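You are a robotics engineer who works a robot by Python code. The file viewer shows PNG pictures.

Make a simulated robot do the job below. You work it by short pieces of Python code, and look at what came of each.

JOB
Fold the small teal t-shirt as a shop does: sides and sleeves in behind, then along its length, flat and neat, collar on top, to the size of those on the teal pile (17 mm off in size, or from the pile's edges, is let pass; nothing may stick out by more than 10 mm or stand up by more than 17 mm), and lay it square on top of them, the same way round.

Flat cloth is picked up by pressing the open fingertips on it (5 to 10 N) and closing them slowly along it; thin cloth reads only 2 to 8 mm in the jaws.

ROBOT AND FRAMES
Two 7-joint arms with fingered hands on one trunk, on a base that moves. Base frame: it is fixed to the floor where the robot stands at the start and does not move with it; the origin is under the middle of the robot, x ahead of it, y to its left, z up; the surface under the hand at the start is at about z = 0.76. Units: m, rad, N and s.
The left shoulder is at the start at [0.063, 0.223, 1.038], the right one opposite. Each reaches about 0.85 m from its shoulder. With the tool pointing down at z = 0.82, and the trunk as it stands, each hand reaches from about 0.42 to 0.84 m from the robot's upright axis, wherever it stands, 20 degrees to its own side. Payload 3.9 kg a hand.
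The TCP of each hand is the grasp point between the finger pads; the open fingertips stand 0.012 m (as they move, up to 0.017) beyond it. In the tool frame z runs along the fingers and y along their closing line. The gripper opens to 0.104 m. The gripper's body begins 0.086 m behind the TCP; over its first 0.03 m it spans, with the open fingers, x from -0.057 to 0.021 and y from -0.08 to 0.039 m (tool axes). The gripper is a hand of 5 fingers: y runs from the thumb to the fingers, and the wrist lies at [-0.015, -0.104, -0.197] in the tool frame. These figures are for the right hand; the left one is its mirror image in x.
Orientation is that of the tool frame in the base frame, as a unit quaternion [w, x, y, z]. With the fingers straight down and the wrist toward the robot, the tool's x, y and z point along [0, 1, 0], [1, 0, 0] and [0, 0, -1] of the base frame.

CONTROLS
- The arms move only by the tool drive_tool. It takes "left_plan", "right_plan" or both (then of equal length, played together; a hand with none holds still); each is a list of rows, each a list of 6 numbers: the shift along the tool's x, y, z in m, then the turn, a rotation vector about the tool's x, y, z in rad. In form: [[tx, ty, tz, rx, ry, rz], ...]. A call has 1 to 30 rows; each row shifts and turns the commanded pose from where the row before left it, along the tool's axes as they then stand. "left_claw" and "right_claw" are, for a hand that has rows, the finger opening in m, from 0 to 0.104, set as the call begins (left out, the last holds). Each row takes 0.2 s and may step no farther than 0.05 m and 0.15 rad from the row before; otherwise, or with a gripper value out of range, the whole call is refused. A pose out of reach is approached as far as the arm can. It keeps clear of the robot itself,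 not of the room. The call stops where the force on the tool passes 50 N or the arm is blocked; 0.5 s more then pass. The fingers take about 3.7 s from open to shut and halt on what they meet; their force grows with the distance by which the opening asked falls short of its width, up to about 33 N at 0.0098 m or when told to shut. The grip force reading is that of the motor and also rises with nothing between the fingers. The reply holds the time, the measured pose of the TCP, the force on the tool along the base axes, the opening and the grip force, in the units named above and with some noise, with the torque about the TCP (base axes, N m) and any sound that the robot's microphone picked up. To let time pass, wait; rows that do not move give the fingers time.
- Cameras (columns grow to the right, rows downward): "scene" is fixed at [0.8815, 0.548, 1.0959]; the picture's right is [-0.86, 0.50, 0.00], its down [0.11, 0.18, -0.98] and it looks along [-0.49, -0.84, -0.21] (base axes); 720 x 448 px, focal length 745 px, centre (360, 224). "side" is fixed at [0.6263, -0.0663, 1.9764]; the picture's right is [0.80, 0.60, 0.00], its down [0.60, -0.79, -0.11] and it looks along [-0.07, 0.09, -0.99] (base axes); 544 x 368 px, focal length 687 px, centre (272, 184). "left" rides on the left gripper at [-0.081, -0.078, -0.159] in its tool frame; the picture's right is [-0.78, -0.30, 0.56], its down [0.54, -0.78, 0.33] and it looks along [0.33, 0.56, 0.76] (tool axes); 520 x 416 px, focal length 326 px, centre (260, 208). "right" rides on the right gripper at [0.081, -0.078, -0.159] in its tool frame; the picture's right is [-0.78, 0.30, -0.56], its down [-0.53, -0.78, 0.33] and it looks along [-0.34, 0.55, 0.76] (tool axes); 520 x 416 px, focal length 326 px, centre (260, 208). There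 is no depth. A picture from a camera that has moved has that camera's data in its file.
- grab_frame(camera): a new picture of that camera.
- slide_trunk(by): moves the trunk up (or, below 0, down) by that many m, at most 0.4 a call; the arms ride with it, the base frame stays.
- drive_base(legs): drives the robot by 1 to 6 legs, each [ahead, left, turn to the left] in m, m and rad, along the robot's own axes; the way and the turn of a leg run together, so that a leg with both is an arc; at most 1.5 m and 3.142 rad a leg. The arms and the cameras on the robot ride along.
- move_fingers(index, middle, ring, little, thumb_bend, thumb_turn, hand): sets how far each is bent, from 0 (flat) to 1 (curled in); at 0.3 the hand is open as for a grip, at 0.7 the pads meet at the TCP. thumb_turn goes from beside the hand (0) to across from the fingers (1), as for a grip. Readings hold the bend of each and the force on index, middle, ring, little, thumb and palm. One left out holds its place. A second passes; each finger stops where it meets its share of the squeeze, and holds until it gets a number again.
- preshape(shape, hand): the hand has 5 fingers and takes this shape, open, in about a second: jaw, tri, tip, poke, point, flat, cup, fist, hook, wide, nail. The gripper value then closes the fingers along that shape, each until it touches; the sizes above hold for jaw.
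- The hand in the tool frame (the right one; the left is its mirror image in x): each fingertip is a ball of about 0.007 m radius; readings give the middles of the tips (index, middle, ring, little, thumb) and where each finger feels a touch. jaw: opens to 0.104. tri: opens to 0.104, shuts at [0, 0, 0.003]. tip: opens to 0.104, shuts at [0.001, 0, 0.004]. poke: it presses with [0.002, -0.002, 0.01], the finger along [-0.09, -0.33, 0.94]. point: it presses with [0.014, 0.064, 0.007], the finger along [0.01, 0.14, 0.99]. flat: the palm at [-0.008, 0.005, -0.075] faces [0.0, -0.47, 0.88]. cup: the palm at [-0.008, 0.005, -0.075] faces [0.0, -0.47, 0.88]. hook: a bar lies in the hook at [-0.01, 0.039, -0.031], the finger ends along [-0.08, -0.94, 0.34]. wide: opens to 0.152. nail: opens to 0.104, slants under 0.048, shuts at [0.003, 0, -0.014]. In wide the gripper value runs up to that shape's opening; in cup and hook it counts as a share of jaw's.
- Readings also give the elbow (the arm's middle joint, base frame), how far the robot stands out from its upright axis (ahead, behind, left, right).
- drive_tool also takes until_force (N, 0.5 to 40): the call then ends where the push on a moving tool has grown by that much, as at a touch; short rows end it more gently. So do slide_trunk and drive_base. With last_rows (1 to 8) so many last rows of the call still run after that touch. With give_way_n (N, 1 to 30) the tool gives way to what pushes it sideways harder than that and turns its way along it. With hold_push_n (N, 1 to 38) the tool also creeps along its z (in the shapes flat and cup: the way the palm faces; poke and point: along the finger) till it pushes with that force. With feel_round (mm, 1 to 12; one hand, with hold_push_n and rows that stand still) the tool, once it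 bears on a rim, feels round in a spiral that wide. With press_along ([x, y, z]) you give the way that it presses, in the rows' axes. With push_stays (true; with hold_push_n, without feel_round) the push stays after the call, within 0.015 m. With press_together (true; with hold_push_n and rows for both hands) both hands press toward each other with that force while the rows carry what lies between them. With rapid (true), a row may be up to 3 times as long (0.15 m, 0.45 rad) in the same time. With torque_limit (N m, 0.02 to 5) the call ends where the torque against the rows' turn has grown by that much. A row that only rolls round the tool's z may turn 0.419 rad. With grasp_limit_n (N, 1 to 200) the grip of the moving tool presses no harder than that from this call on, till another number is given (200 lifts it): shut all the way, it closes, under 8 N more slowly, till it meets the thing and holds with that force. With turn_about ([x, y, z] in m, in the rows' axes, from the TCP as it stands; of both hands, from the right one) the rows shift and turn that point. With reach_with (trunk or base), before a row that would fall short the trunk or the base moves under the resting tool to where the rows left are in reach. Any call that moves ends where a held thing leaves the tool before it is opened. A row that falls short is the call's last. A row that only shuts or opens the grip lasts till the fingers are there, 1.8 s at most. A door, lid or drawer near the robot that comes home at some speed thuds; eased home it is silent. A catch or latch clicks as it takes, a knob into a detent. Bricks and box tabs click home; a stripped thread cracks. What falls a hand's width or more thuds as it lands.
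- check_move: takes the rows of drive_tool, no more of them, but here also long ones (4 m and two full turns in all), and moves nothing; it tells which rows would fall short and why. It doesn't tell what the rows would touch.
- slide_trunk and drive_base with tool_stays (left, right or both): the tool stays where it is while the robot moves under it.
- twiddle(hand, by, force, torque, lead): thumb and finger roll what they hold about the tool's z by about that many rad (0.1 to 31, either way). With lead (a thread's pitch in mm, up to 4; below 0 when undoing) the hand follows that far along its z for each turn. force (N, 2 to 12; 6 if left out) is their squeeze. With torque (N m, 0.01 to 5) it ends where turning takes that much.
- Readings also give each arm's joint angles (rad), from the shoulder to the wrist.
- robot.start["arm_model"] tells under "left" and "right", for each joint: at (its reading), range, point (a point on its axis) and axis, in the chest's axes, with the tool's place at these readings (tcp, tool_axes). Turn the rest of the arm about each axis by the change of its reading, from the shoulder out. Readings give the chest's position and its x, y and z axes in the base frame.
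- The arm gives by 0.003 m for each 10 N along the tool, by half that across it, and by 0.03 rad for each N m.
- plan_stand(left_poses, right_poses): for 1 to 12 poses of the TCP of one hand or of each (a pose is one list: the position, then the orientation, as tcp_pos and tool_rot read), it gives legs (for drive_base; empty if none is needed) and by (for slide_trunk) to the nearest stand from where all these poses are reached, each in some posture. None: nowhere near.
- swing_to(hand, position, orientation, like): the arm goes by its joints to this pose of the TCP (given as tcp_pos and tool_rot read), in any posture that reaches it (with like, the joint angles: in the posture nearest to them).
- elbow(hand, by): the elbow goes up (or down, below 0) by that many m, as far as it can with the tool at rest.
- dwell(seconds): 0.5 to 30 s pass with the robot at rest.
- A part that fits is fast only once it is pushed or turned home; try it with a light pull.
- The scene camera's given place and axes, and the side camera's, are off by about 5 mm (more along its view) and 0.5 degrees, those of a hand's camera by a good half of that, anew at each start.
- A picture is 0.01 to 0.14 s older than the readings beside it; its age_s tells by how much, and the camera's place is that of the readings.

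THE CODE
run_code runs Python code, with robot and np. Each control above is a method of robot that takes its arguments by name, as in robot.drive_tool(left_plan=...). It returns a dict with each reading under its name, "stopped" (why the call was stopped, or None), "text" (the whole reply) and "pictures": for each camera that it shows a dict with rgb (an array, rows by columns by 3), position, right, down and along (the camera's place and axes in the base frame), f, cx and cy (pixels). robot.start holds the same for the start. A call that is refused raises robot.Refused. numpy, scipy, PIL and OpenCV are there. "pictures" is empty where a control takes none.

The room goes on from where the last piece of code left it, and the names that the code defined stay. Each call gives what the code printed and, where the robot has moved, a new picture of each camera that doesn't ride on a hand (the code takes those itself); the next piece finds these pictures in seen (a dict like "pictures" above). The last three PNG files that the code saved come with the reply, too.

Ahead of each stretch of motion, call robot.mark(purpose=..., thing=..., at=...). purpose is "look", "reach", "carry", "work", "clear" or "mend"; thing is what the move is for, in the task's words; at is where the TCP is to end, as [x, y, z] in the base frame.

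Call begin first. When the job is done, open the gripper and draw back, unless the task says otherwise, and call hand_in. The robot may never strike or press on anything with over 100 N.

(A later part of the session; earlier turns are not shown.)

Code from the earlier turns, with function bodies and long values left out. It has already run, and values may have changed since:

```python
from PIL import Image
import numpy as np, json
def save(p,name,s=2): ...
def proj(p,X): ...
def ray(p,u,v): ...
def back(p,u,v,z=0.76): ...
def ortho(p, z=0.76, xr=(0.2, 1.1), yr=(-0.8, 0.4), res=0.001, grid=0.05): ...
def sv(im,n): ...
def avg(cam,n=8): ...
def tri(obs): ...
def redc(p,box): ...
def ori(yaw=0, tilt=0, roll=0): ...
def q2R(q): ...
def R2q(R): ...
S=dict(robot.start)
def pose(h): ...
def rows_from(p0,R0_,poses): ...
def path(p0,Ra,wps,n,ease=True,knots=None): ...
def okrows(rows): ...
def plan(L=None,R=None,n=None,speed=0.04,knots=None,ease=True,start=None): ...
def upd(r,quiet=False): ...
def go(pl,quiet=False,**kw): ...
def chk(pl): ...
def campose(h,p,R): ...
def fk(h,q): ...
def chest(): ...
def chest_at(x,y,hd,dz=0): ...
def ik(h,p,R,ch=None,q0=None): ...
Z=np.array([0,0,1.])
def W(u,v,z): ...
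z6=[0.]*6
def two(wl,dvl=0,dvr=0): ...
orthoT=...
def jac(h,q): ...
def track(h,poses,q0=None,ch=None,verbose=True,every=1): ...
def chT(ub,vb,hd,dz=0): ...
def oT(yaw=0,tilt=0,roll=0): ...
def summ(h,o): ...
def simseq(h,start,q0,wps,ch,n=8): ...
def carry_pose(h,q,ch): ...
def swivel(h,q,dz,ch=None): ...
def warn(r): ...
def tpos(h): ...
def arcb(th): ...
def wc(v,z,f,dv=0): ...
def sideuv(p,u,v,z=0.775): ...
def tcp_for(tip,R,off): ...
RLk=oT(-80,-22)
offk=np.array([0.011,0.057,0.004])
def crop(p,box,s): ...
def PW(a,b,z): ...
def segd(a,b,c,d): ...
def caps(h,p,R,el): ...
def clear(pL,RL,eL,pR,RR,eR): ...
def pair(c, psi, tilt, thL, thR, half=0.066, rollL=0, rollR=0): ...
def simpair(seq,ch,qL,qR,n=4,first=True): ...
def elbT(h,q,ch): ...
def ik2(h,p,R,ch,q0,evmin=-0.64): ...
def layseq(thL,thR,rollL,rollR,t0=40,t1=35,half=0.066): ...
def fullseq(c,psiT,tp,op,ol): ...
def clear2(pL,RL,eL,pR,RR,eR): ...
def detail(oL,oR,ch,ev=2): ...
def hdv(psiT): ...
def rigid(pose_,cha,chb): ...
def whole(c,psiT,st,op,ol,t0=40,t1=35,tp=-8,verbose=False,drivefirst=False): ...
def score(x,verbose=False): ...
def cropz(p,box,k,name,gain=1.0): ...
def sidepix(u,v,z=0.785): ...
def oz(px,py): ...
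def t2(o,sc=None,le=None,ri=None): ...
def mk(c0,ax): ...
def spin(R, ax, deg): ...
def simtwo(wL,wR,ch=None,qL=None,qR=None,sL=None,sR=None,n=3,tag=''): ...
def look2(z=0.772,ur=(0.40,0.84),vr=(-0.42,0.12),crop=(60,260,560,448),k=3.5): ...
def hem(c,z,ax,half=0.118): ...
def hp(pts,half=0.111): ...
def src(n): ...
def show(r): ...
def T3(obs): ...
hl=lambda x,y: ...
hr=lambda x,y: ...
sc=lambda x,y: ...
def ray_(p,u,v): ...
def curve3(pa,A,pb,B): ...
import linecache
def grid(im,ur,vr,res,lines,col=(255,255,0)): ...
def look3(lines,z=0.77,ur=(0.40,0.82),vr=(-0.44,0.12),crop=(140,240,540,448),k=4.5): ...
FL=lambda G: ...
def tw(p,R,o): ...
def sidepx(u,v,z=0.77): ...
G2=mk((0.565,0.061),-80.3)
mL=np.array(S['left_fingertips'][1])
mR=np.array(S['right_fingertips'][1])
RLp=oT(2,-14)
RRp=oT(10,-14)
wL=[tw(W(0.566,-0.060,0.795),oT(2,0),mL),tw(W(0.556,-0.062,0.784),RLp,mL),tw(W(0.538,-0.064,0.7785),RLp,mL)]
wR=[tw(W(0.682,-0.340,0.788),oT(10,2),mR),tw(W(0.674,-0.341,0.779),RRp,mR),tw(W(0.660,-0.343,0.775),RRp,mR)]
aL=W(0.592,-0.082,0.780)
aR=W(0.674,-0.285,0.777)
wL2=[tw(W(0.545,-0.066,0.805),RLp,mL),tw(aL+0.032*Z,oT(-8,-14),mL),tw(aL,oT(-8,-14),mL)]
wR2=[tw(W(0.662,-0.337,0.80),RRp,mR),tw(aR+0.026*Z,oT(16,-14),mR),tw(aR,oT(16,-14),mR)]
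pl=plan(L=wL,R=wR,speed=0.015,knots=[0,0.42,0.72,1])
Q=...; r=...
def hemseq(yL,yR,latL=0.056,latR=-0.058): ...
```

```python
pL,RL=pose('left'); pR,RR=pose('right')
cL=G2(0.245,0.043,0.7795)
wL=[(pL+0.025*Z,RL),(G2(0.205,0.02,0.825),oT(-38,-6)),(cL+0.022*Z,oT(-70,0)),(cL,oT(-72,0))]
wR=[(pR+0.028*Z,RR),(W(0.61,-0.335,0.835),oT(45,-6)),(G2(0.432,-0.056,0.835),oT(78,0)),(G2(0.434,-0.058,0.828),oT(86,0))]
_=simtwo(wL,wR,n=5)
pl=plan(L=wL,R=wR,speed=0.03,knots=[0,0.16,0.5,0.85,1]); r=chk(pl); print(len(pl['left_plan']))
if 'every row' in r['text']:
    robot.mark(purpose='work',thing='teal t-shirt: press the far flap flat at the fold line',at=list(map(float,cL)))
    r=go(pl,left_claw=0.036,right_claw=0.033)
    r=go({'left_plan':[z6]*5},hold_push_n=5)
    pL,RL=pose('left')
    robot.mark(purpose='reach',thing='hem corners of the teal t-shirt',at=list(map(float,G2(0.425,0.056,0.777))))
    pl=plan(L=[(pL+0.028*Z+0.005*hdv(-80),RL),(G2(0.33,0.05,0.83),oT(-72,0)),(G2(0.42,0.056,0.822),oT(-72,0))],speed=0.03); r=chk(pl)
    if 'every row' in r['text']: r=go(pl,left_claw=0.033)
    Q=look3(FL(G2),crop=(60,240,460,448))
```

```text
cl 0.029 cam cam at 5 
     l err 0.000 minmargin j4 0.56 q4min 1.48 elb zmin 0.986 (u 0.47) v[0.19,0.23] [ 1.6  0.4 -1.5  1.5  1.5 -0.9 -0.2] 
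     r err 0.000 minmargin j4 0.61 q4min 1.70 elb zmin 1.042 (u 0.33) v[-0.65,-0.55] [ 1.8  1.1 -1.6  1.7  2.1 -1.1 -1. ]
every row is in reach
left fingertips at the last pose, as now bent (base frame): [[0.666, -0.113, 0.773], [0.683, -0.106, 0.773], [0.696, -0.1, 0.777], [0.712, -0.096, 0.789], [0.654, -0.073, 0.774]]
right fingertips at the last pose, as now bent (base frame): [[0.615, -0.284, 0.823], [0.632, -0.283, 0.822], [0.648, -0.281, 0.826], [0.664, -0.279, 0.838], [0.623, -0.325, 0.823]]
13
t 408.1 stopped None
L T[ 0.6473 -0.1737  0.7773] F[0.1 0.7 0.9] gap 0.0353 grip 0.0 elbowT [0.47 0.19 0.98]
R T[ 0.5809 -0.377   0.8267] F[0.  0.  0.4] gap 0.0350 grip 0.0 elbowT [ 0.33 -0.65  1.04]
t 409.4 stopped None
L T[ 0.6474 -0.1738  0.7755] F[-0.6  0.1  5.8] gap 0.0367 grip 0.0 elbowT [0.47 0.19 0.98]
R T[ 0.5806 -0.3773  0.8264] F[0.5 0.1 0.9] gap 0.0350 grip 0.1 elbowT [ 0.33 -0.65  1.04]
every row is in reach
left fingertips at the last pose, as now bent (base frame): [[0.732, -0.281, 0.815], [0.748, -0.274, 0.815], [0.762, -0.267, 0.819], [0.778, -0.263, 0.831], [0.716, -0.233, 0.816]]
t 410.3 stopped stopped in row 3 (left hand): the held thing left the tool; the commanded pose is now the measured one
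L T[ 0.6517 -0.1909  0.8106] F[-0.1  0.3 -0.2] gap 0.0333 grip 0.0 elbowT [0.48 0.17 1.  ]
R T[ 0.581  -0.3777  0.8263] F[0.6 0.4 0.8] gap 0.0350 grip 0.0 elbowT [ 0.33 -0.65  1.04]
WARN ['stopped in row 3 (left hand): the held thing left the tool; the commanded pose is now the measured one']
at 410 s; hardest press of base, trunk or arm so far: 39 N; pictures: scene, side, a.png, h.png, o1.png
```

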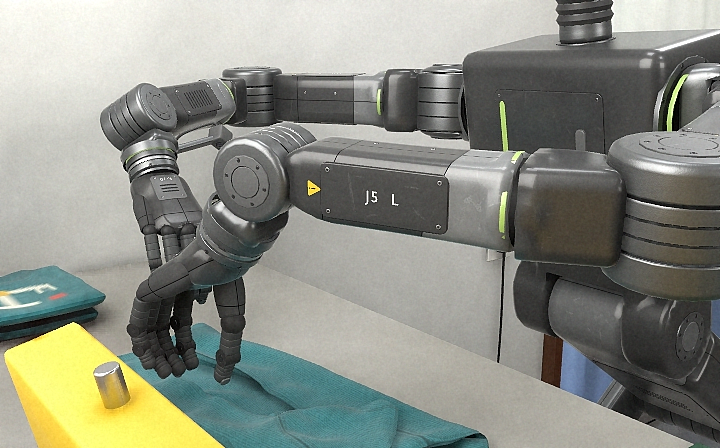

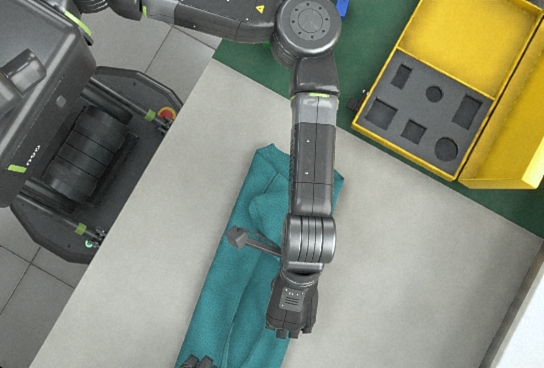

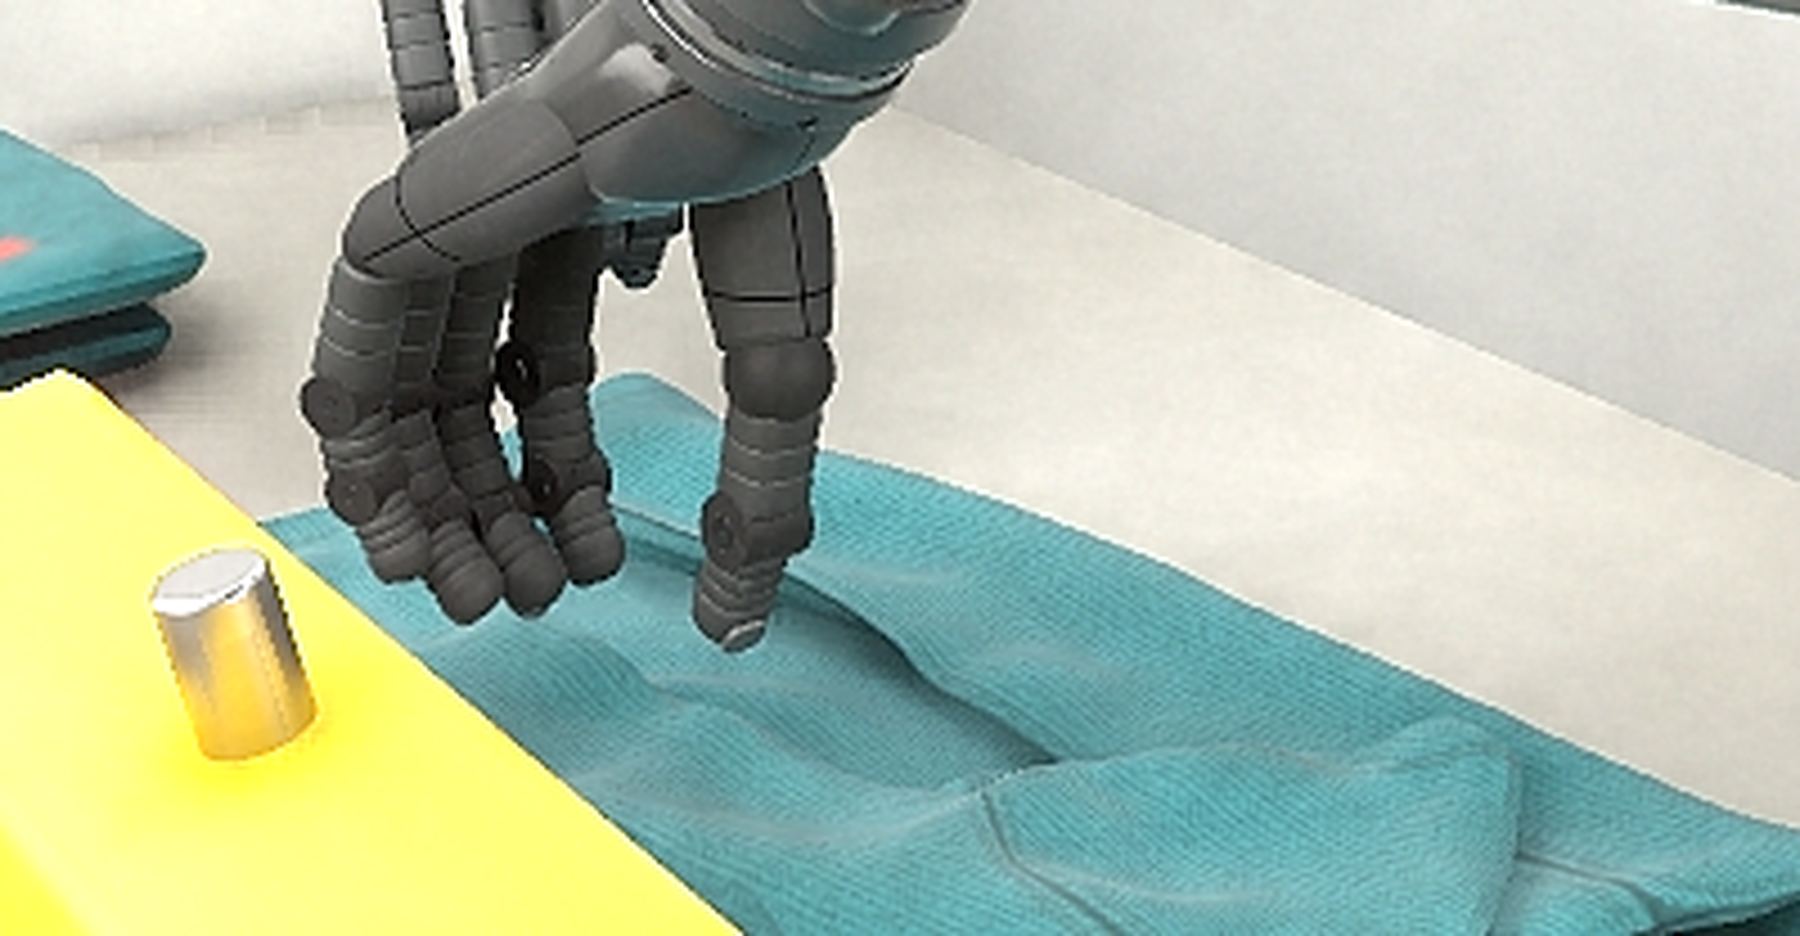

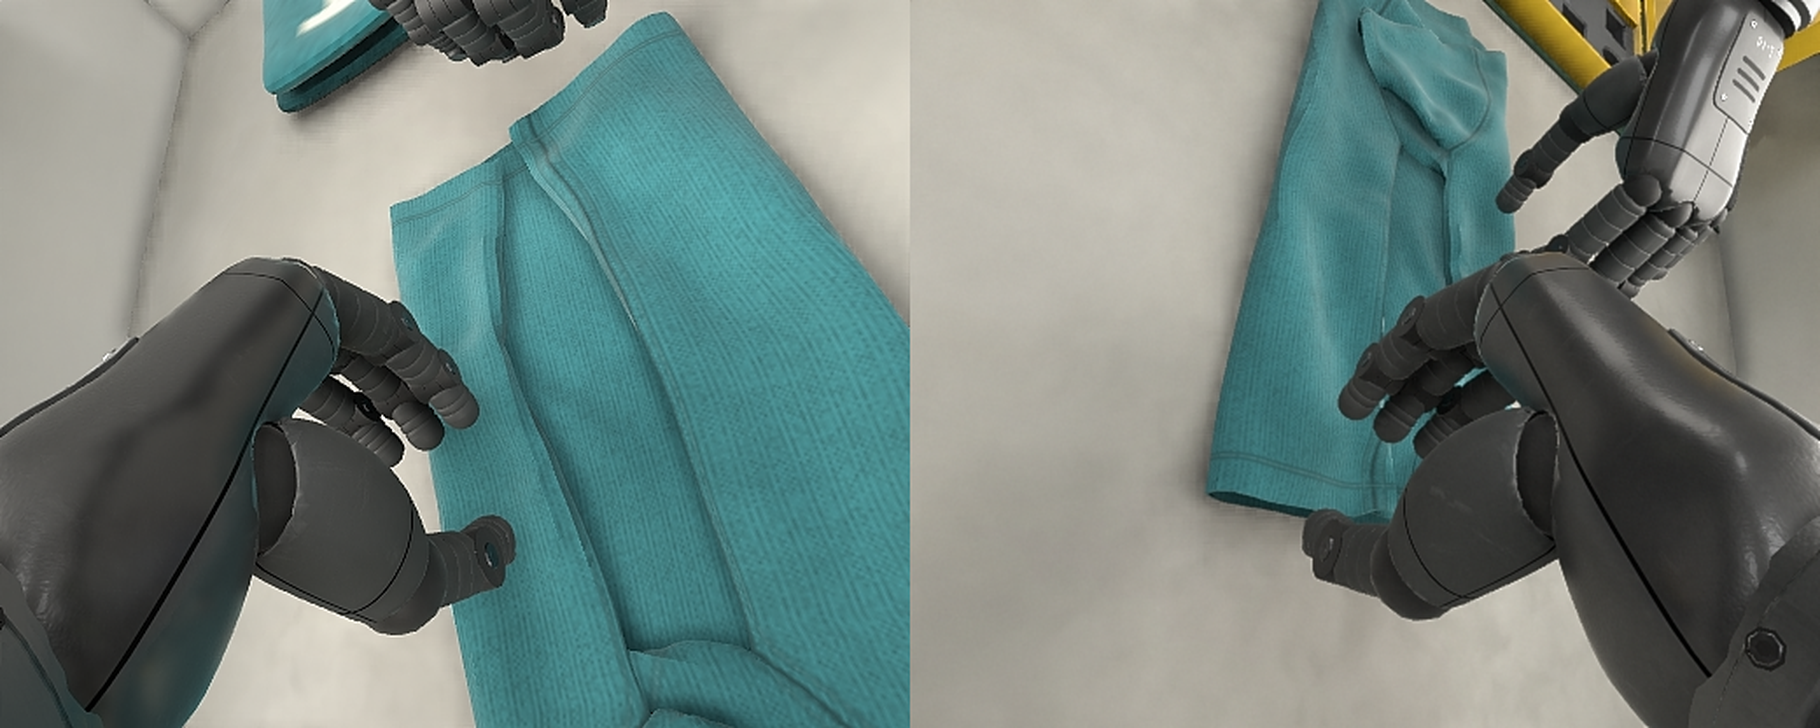

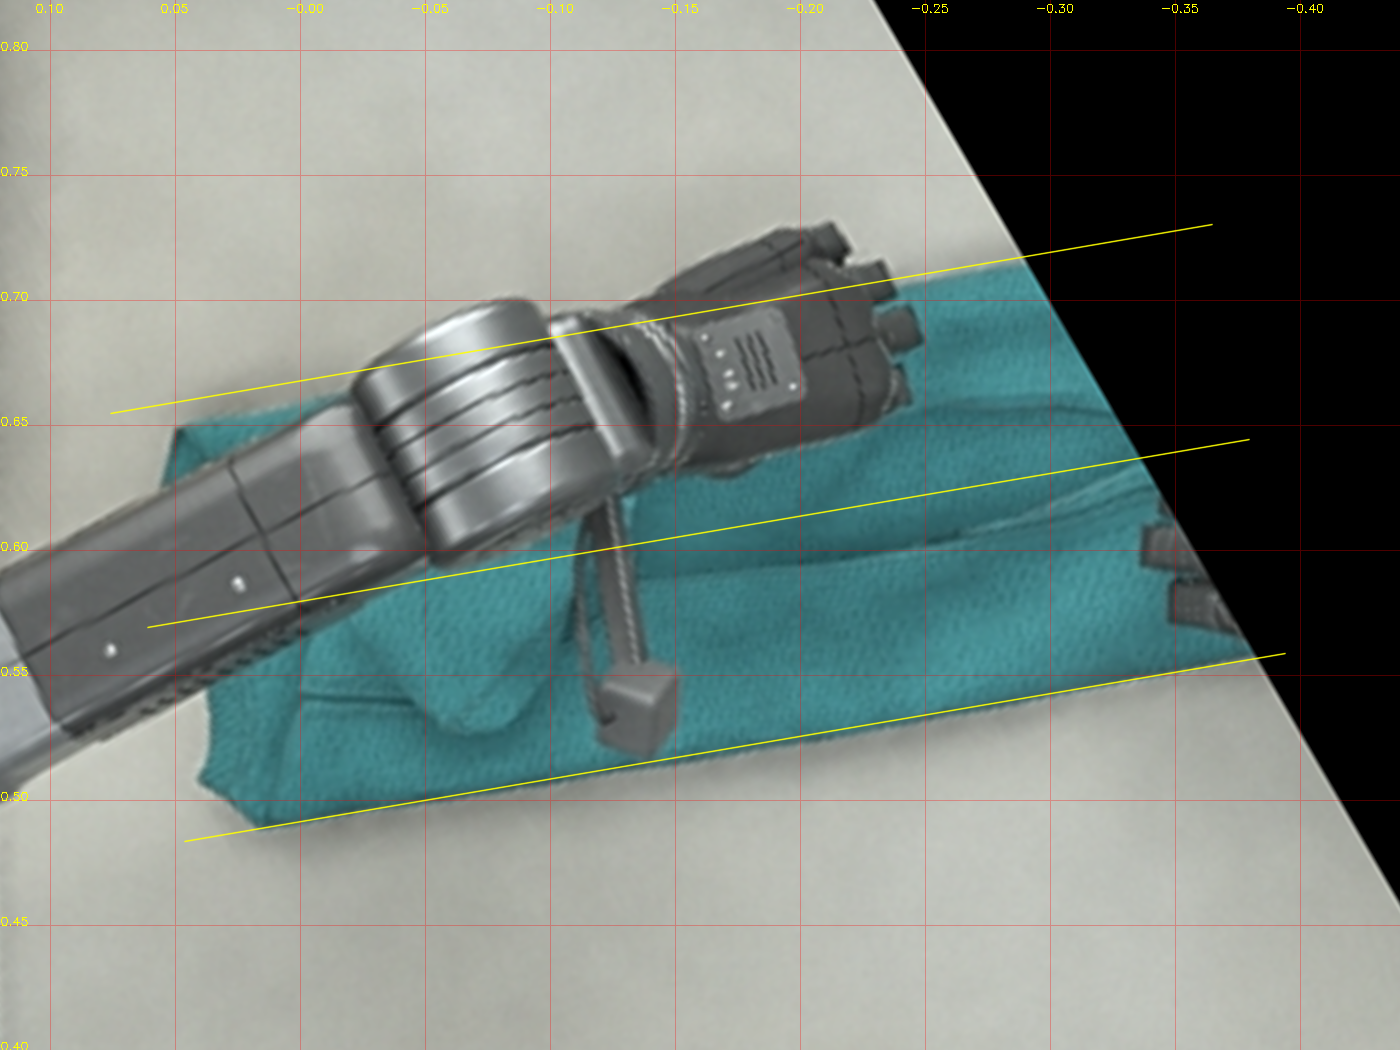

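```python
s3=lambda x,y:(Q['scene'],60+x/4.5,240+y/4.5)
g2=lambda X:np.round([(X-G2(0,0,0))@hdv(-80.3),(X-G2(0,0,0))@hdv(9.7),X[2]],4)
print('near corner',g2(T3([hl(667,14),hr(1208,492)])))
print('sleeve end',g2(T3([hr(1363,12),s3(1450,718)])))
for n,o in (('far corner',hl(390,207)),('far seam end',hl(500,152)),('near seam end',hl(510,128)),('near mid',hl(590,68))): print(n,g2(back(*o,0.769)))
sv(grid(orthoT(Q['left'],z=0.769,ur=(0.50,0.76),vr=(-0.42,-0.12),res=0.00025,grid=0.02),(0.50,0.756+0.008),(-0.42,-0.12),0.00025,FL(G2)),'c.png')
cropz(Q['right'],(200,0,380,140),7,'b.png',1.4)
```

```text
[ 0.5535 -0.3898  0.7708] [array([ 2. , -0.5]), array([1.8, 1.1])]
near corner [ 0.4425 -0.0873  0.7708]
[ 0.522  -0.0774  0.7828] [array([0.6, 2.7]), array([ 2.2, -1.6])]
sleeve end [ 0.1291 -0.0657  0.7828]
far corner [0.4447 0.079  0.769 ]
far seam end [0.4312 0.0077 0.769 ]
near seam end [ 0.4421 -0.0013  0.769 ]
near mid [ 0.4451 -0.0476  0.769 ]
at 410 s; hardest press of base, trunk or arm so far: 39 N; pictures: c.png, b.png
```

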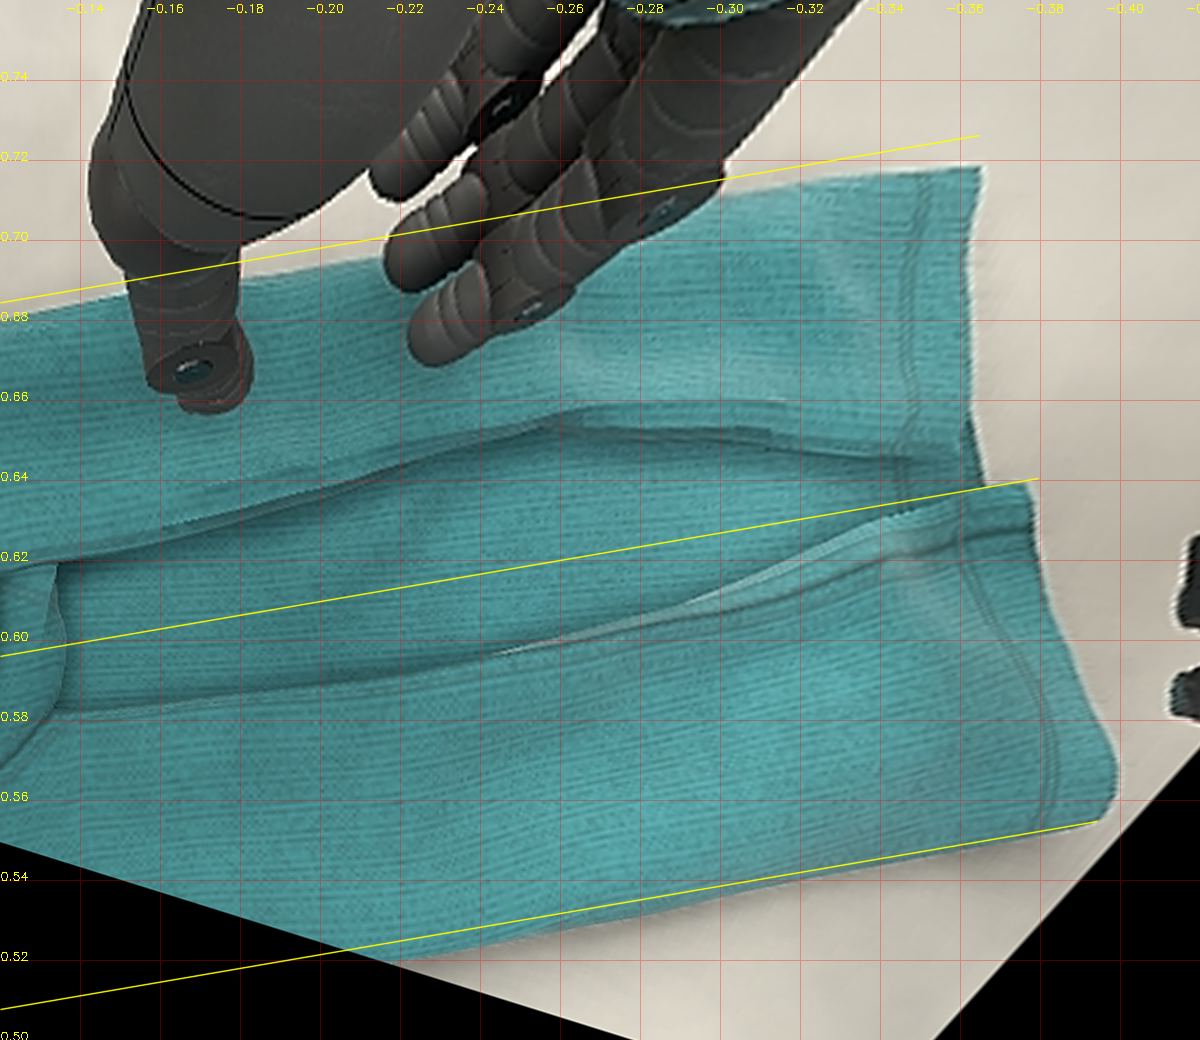

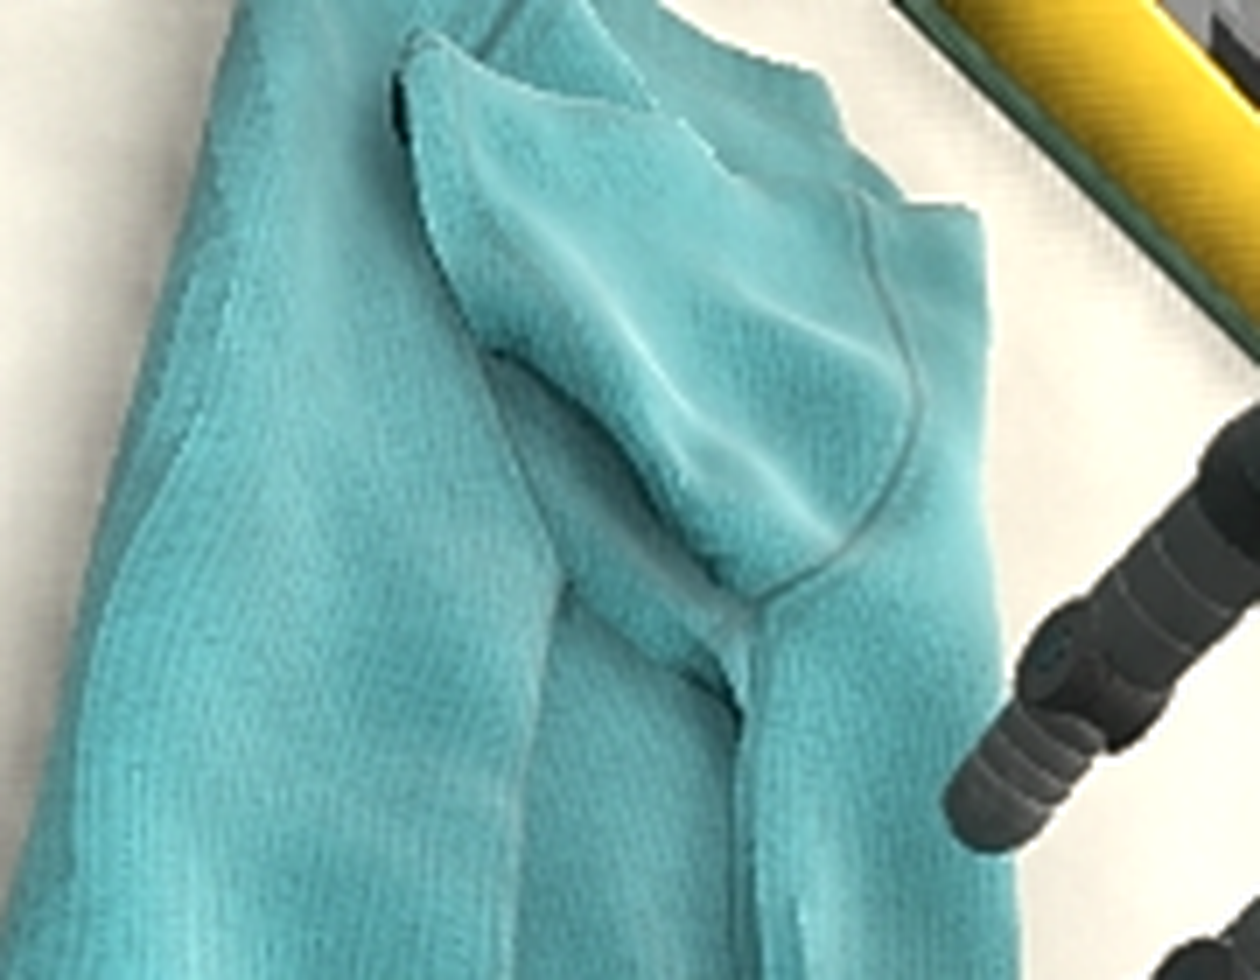

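```python
RLg=oT(-73,-3); RRg=oT(88,3); gL=G2(0.4245,0.052,0.778); gR=G2(0.4295,-0.061,0.779)
wL=[(G2(0.35,0.050,0.825),oT(-72,0)),(gL+0.03*Z,RLg),(gL,RLg)]; wR=[(G2(0.433,-0.06,0.818),oT(87,1)),(gR+0.025*Z+0.002*hdv(-80),RRg),(gR,RRg)]
_=simtwo(wL,wR)
pl=plan(L=wL,R=wR,speed=0.028,knots=[0,0.42,0.78,1]); r=chk(pl); print(len(pl['left_plan']))
if 'every row' in r['text']:
    r=go(pl)
    r=go({'left_plan':[z6]*6,'right_plan':[z6]*6},hold_push_n=7)
    for h in ('left','right'):
        p,R=pose(h); print([g2(p+R.apply(t)) for t in S[h+'_fingertips']])
    Q={c:avg(c,4) for c in ['left','right']}
    Image.fromarray(np.clip(np.hstack([Q['left']['rgb'][130:380,180:430],Q['right']['rgb'][130:380,90:340]])*1.3,0,255).astype(np.uint8)).resize((1900,950),Image.LANCZOS).save('c.png')
```

```text
cl 0.025 hand hand at 8 
     l err 0.000 minmargin j2 0.12 q4min 0.62 elb zmin 0.995 (u 0.47) v[-0.03,0.14] [ 1.6 -0.3 -1.5  0.6  1.6 -1.  -0.5] 
     r err 0.000 minmargin j5 0.72 q4min 1.70 elb zmin 1.020 (u 0.33) v[-0.65,-0.65] [ 1.6  1.1 -1.6  1.7  2.1 -1.  -1.1]
every row is in reach
left fingertips at the last pose, as now bent (base frame): [[0.728, -0.285, 0.773], [0.744, -0.279, 0.773], [0.759, -0.272, 0.776], [0.774, -0.268, 0.789], [0.715, -0.239, 0.776]]
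right fingertips at the last pose, as now bent (base frame): [[0.61, -0.275, 0.776], [0.627, -0.274, 0.776], [0.643, -0.273, 0.78], [0.659, -0.27, 0.792], [0.62, -0.324, 0.775]]
11
t 413.7 stopped None
L T[ 0.6868 -0.3479  0.7781] F[-0.4  0.3  0. ] gap 0.0339 grip 0.1 elbowT [ 0.47 -0.02  0.99]
R T[ 0.577  -0.3725  0.7795] F[0.5 0.2 1.1] gap 0.0350 grip 0.1 elbowT [ 0.33 -0.64  1.02]
t 415.5 stopped None
L T[ 0.6871 -0.3479  0.7738] F[-0.5  0.6  9.2] gap 0.0311 grip 0.1 elbowT [ 0.47 -0.03  0.99]
R T[ 0.5768 -0.3711  0.774 ] F[-0.1  0.1  5.8] gap 0.0350 grip 0.0 elbowT [ 0.33 -0.64  1.02]
[array([0.4475, 0.0483, 0.7691]), array([0.4462, 0.0656, 0.7689]), array([0.4438, 0.0814, 0.7714]), array([0.4432, 0.0968, 0.7852]), array([0.3992, 0.0476, 0.7719])]
[array([ 0.4037, -0.0625,  0.7714]), array([ 0.4074, -0.0452,  0.7722]), array([ 0.4091, -0.0295,  0.7754]), array([ 0.4115, -0.0143,  0.7874]), array([ 0.4516, -0.0662,  0.7703])]
at 416 s; hardest press of base, trunk or arm so far: 39 N; pictures: scene, side, c.png
```

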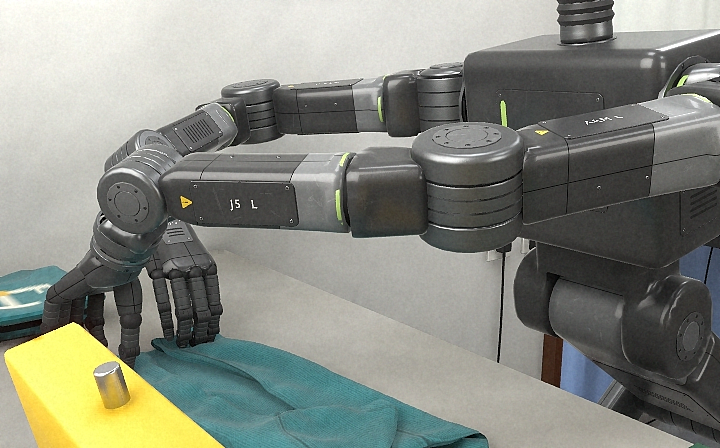

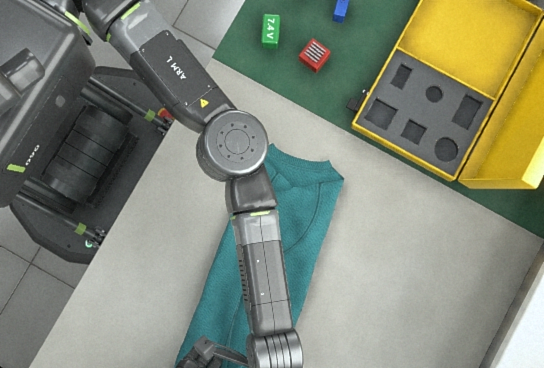

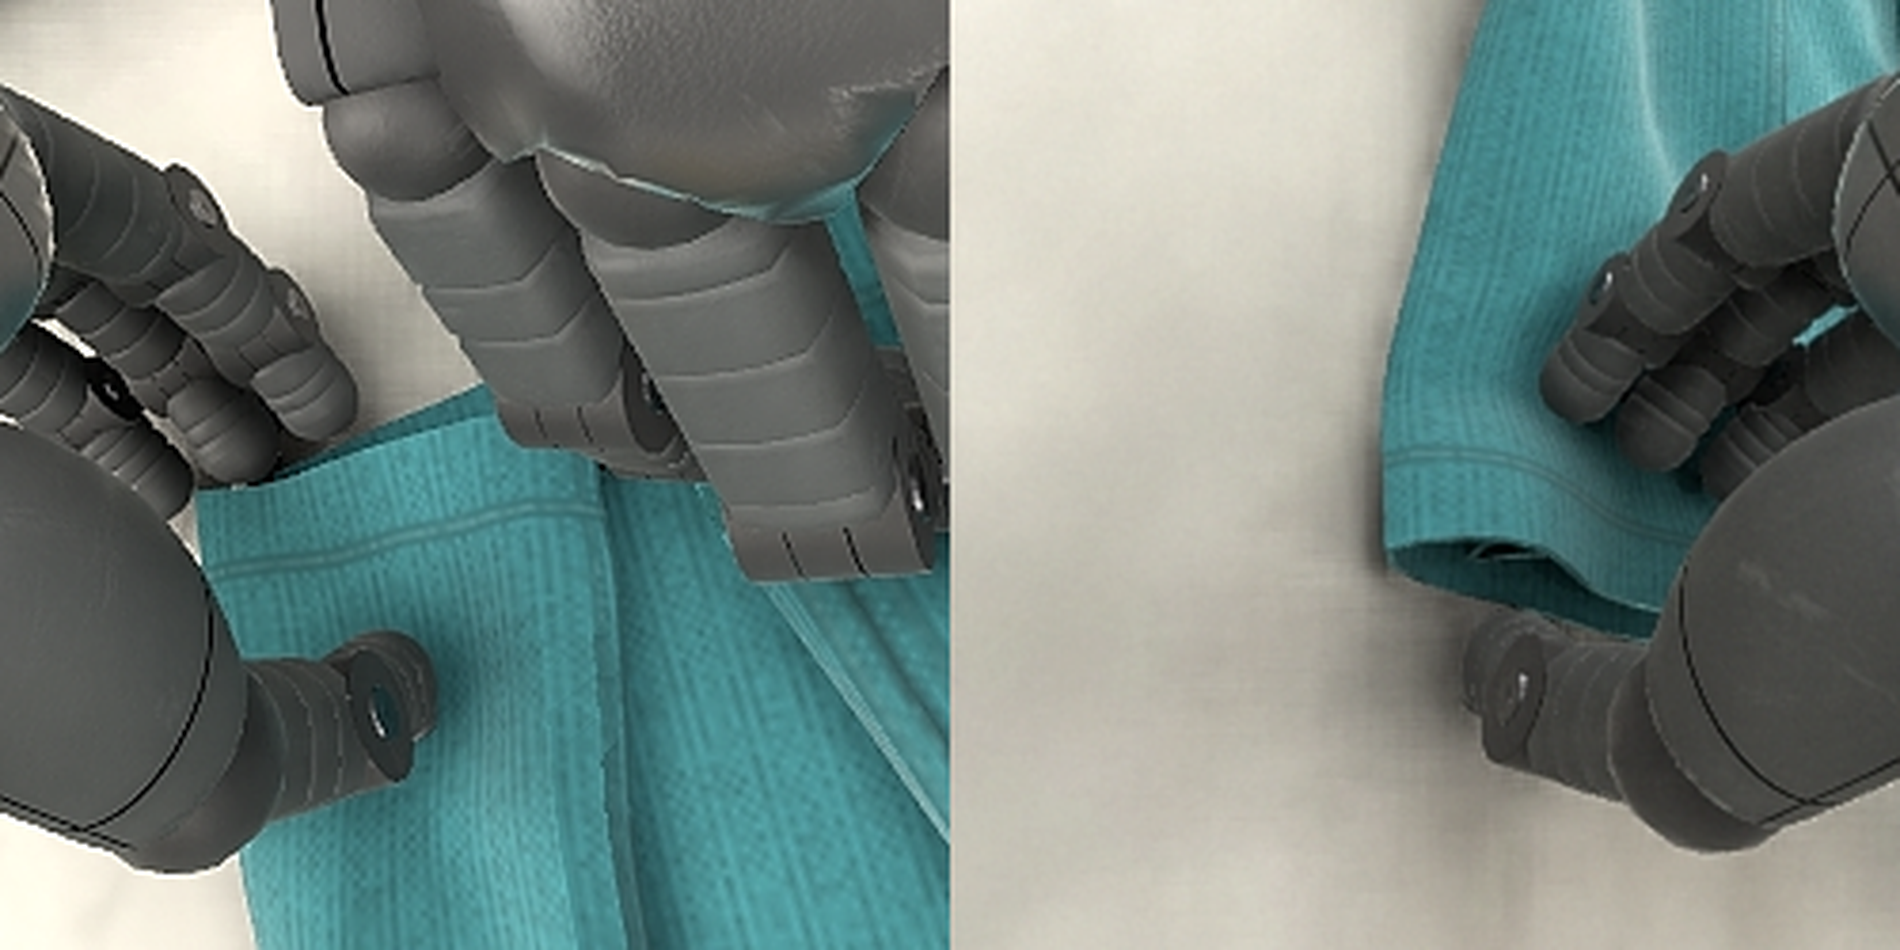

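```python
pR,RR=pose('right')
pl=plan(R=[(pR,oT(88,5.5))],n=3); pl['left_plan']=[z6]*3
r=go(pl,hold_push_n=7)
r=go({'left_plan':[z6]*8,'right_plan':[z6]*8},hold_push_n=7,left_claw=0.0,right_claw=0.0,grasp_limit_n=16)
print(S['left_fingertips'],S['right_fingertips'])
Q1={c:avg(c,3) for c in ['left','right']}
Image.fromarray(np.clip(np.hstack([Q1['left']['rgb'][130:380,180:430],Q1['right']['rgb'][130:380,90:340]])*1.3,0,255).astype(np.uint8)).resize((1900,950),Image.LANCZOS).save('c.png')
```

```text
t 416.8 stopped None
L T[ 0.6861 -0.3481  0.7741] F[-1.1  0.7  6.5] gap 0.0311 grip 0.1 elbowT [ 0.47 -0.02  0.99]
R T[ 0.5768 -0.3715  0.7747] F[-0.7 -0.4  8.4] gap 0.0294 grip 0.0 elbowT [ 0.33 -0.65  1.01]
t 420.1 stopped None
L T[ 0.6868 -0.3477  0.7741] F[-1.9  0.5  7.4] gap 0.0000 grip 16.1 elbowT [ 0.47 -0.03  0.99]
R T[ 0.577  -0.3708  0.7749] F[1.2 1.7 6.9] gap 0.0000 grip 16.4 elbowT [ 0.33 -0.65  1.01]
[[-0.0052, 0.0003, 0.0029], [0.0116, 0.0022, 0.0035], [0.0274, -0.0013, -0.0001], [0.0429, 0.0021, -0.0122], [0.0015, -0.0149, 0.0032]] [[0.0065, 0.0051, 0.0046], [-0.0103, 0.0048, 0.0036], [-0.0281, 0.0008, 0.0004], [-0.043, 0.0013, -0.012], [-0.0014, -0.006, 0.0029]]
at 420 s; hardest press of base, trunk or arm so far: 39 N; pictures: scene, side, c.png
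```

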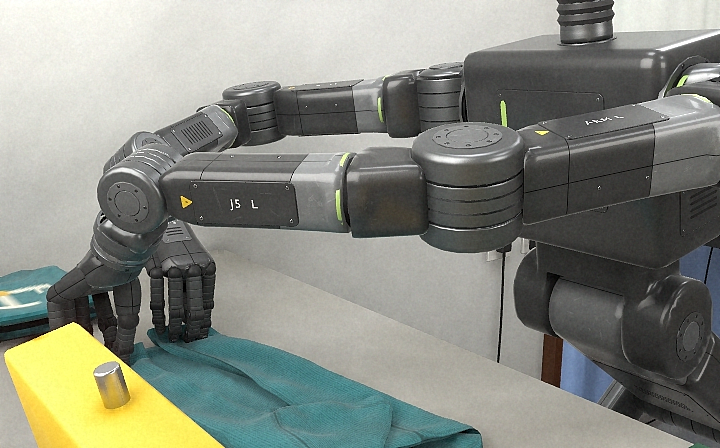

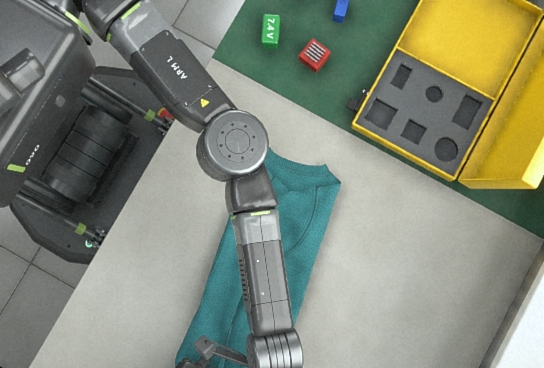

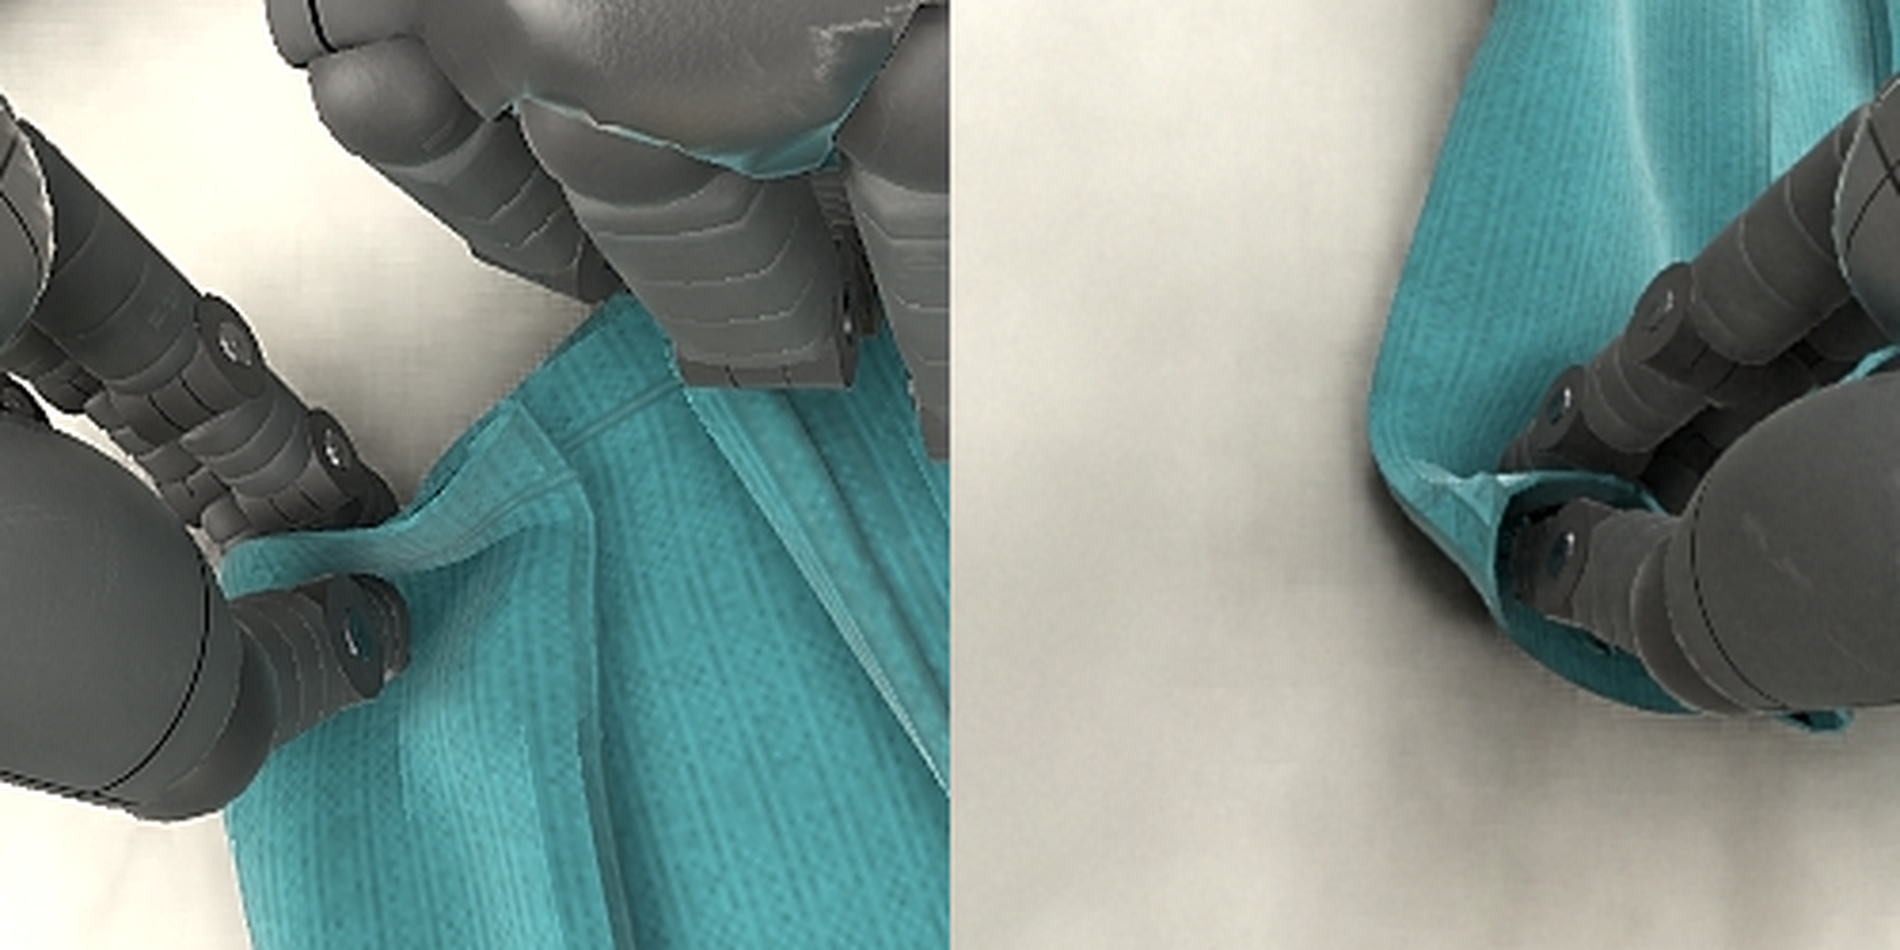

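```python
robot.mark(purpose='work',thing='teal t-shirt: fold it along its length, hem up to the collar',at=list(map(float,G2(0.06,0.0,0.81))))
def hq(s,z,deg,dl=0.0,dsR=0.004):
    return (G2(s,0.053+dl,z),spin(oT(-73,0),-80.3,deg)),(G2(s+dsR,-0.062+dl,z),spin(oT(88,0),-80.3,deg))
pts=[hq(0.421,0.797,-4),hq(0.395,0.845,-8)]
wL=[p[0] for p in pts]; wR=[p[1] for p in pts]
_=simtwo(wL,wR)
pl=plan(L=wL,R=wR,speed=0.016); r=chk(pl)
if 'every row' in r['text']:
    r=go(pl)
    Q=look3(FL(G2),crop=(60,200,460,448),k=4)
```

```text
cl 0.026 hand hand at 5 
     l err 0.000 minmargin j2 0.12 q4min 0.61 elb zmin 0.995 (u 0.47) v[-0.03,-0.01] [ 1.7 -0.2 -1.4  0.7  1.6 -1.2 -0.4] 
     r err 0.000 minmargin j5 0.65 q4min 1.69 elb zmin 1.016 (u 0.33) v[-0.65,-0.64] [ 1.7  1.1 -1.6  1.7  2.2 -1.1 -1. ]
every row is in reach
left fingertips at the last pose, as now bent (base frame): [[0.713, -0.235, 0.838], [0.729, -0.23, 0.837], [0.742, -0.222, 0.842], [0.758, -0.22, 0.853], [0.713, -0.219, 0.84]]
right fingertips at the last pose, as now bent (base frame): [[0.603, -0.266, 0.837], [0.619, -0.265, 0.838], [0.637, -0.269, 0.84], [0.652, -0.268, 0.852], [0.611, -0.277, 0.837]]
t 421.9 stopped None
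L T[ 0.6839 -0.3189  0.8416] F[-0.1  0.5 -0.5] gap 0.0000 grip 16.4 elbowT [ 0.48 -0.    1.03]
R T[ 0.5715 -0.3436  0.8417] F[0.2 0.  0.1] gap 0.0000 grip 16.4 elbowT [ 0.34 -0.64  1.03]
at 422 s; hardest press of base, trunk or arm so far: 39 N; pictures: scene, side, a.png, h.png, o1.png
```

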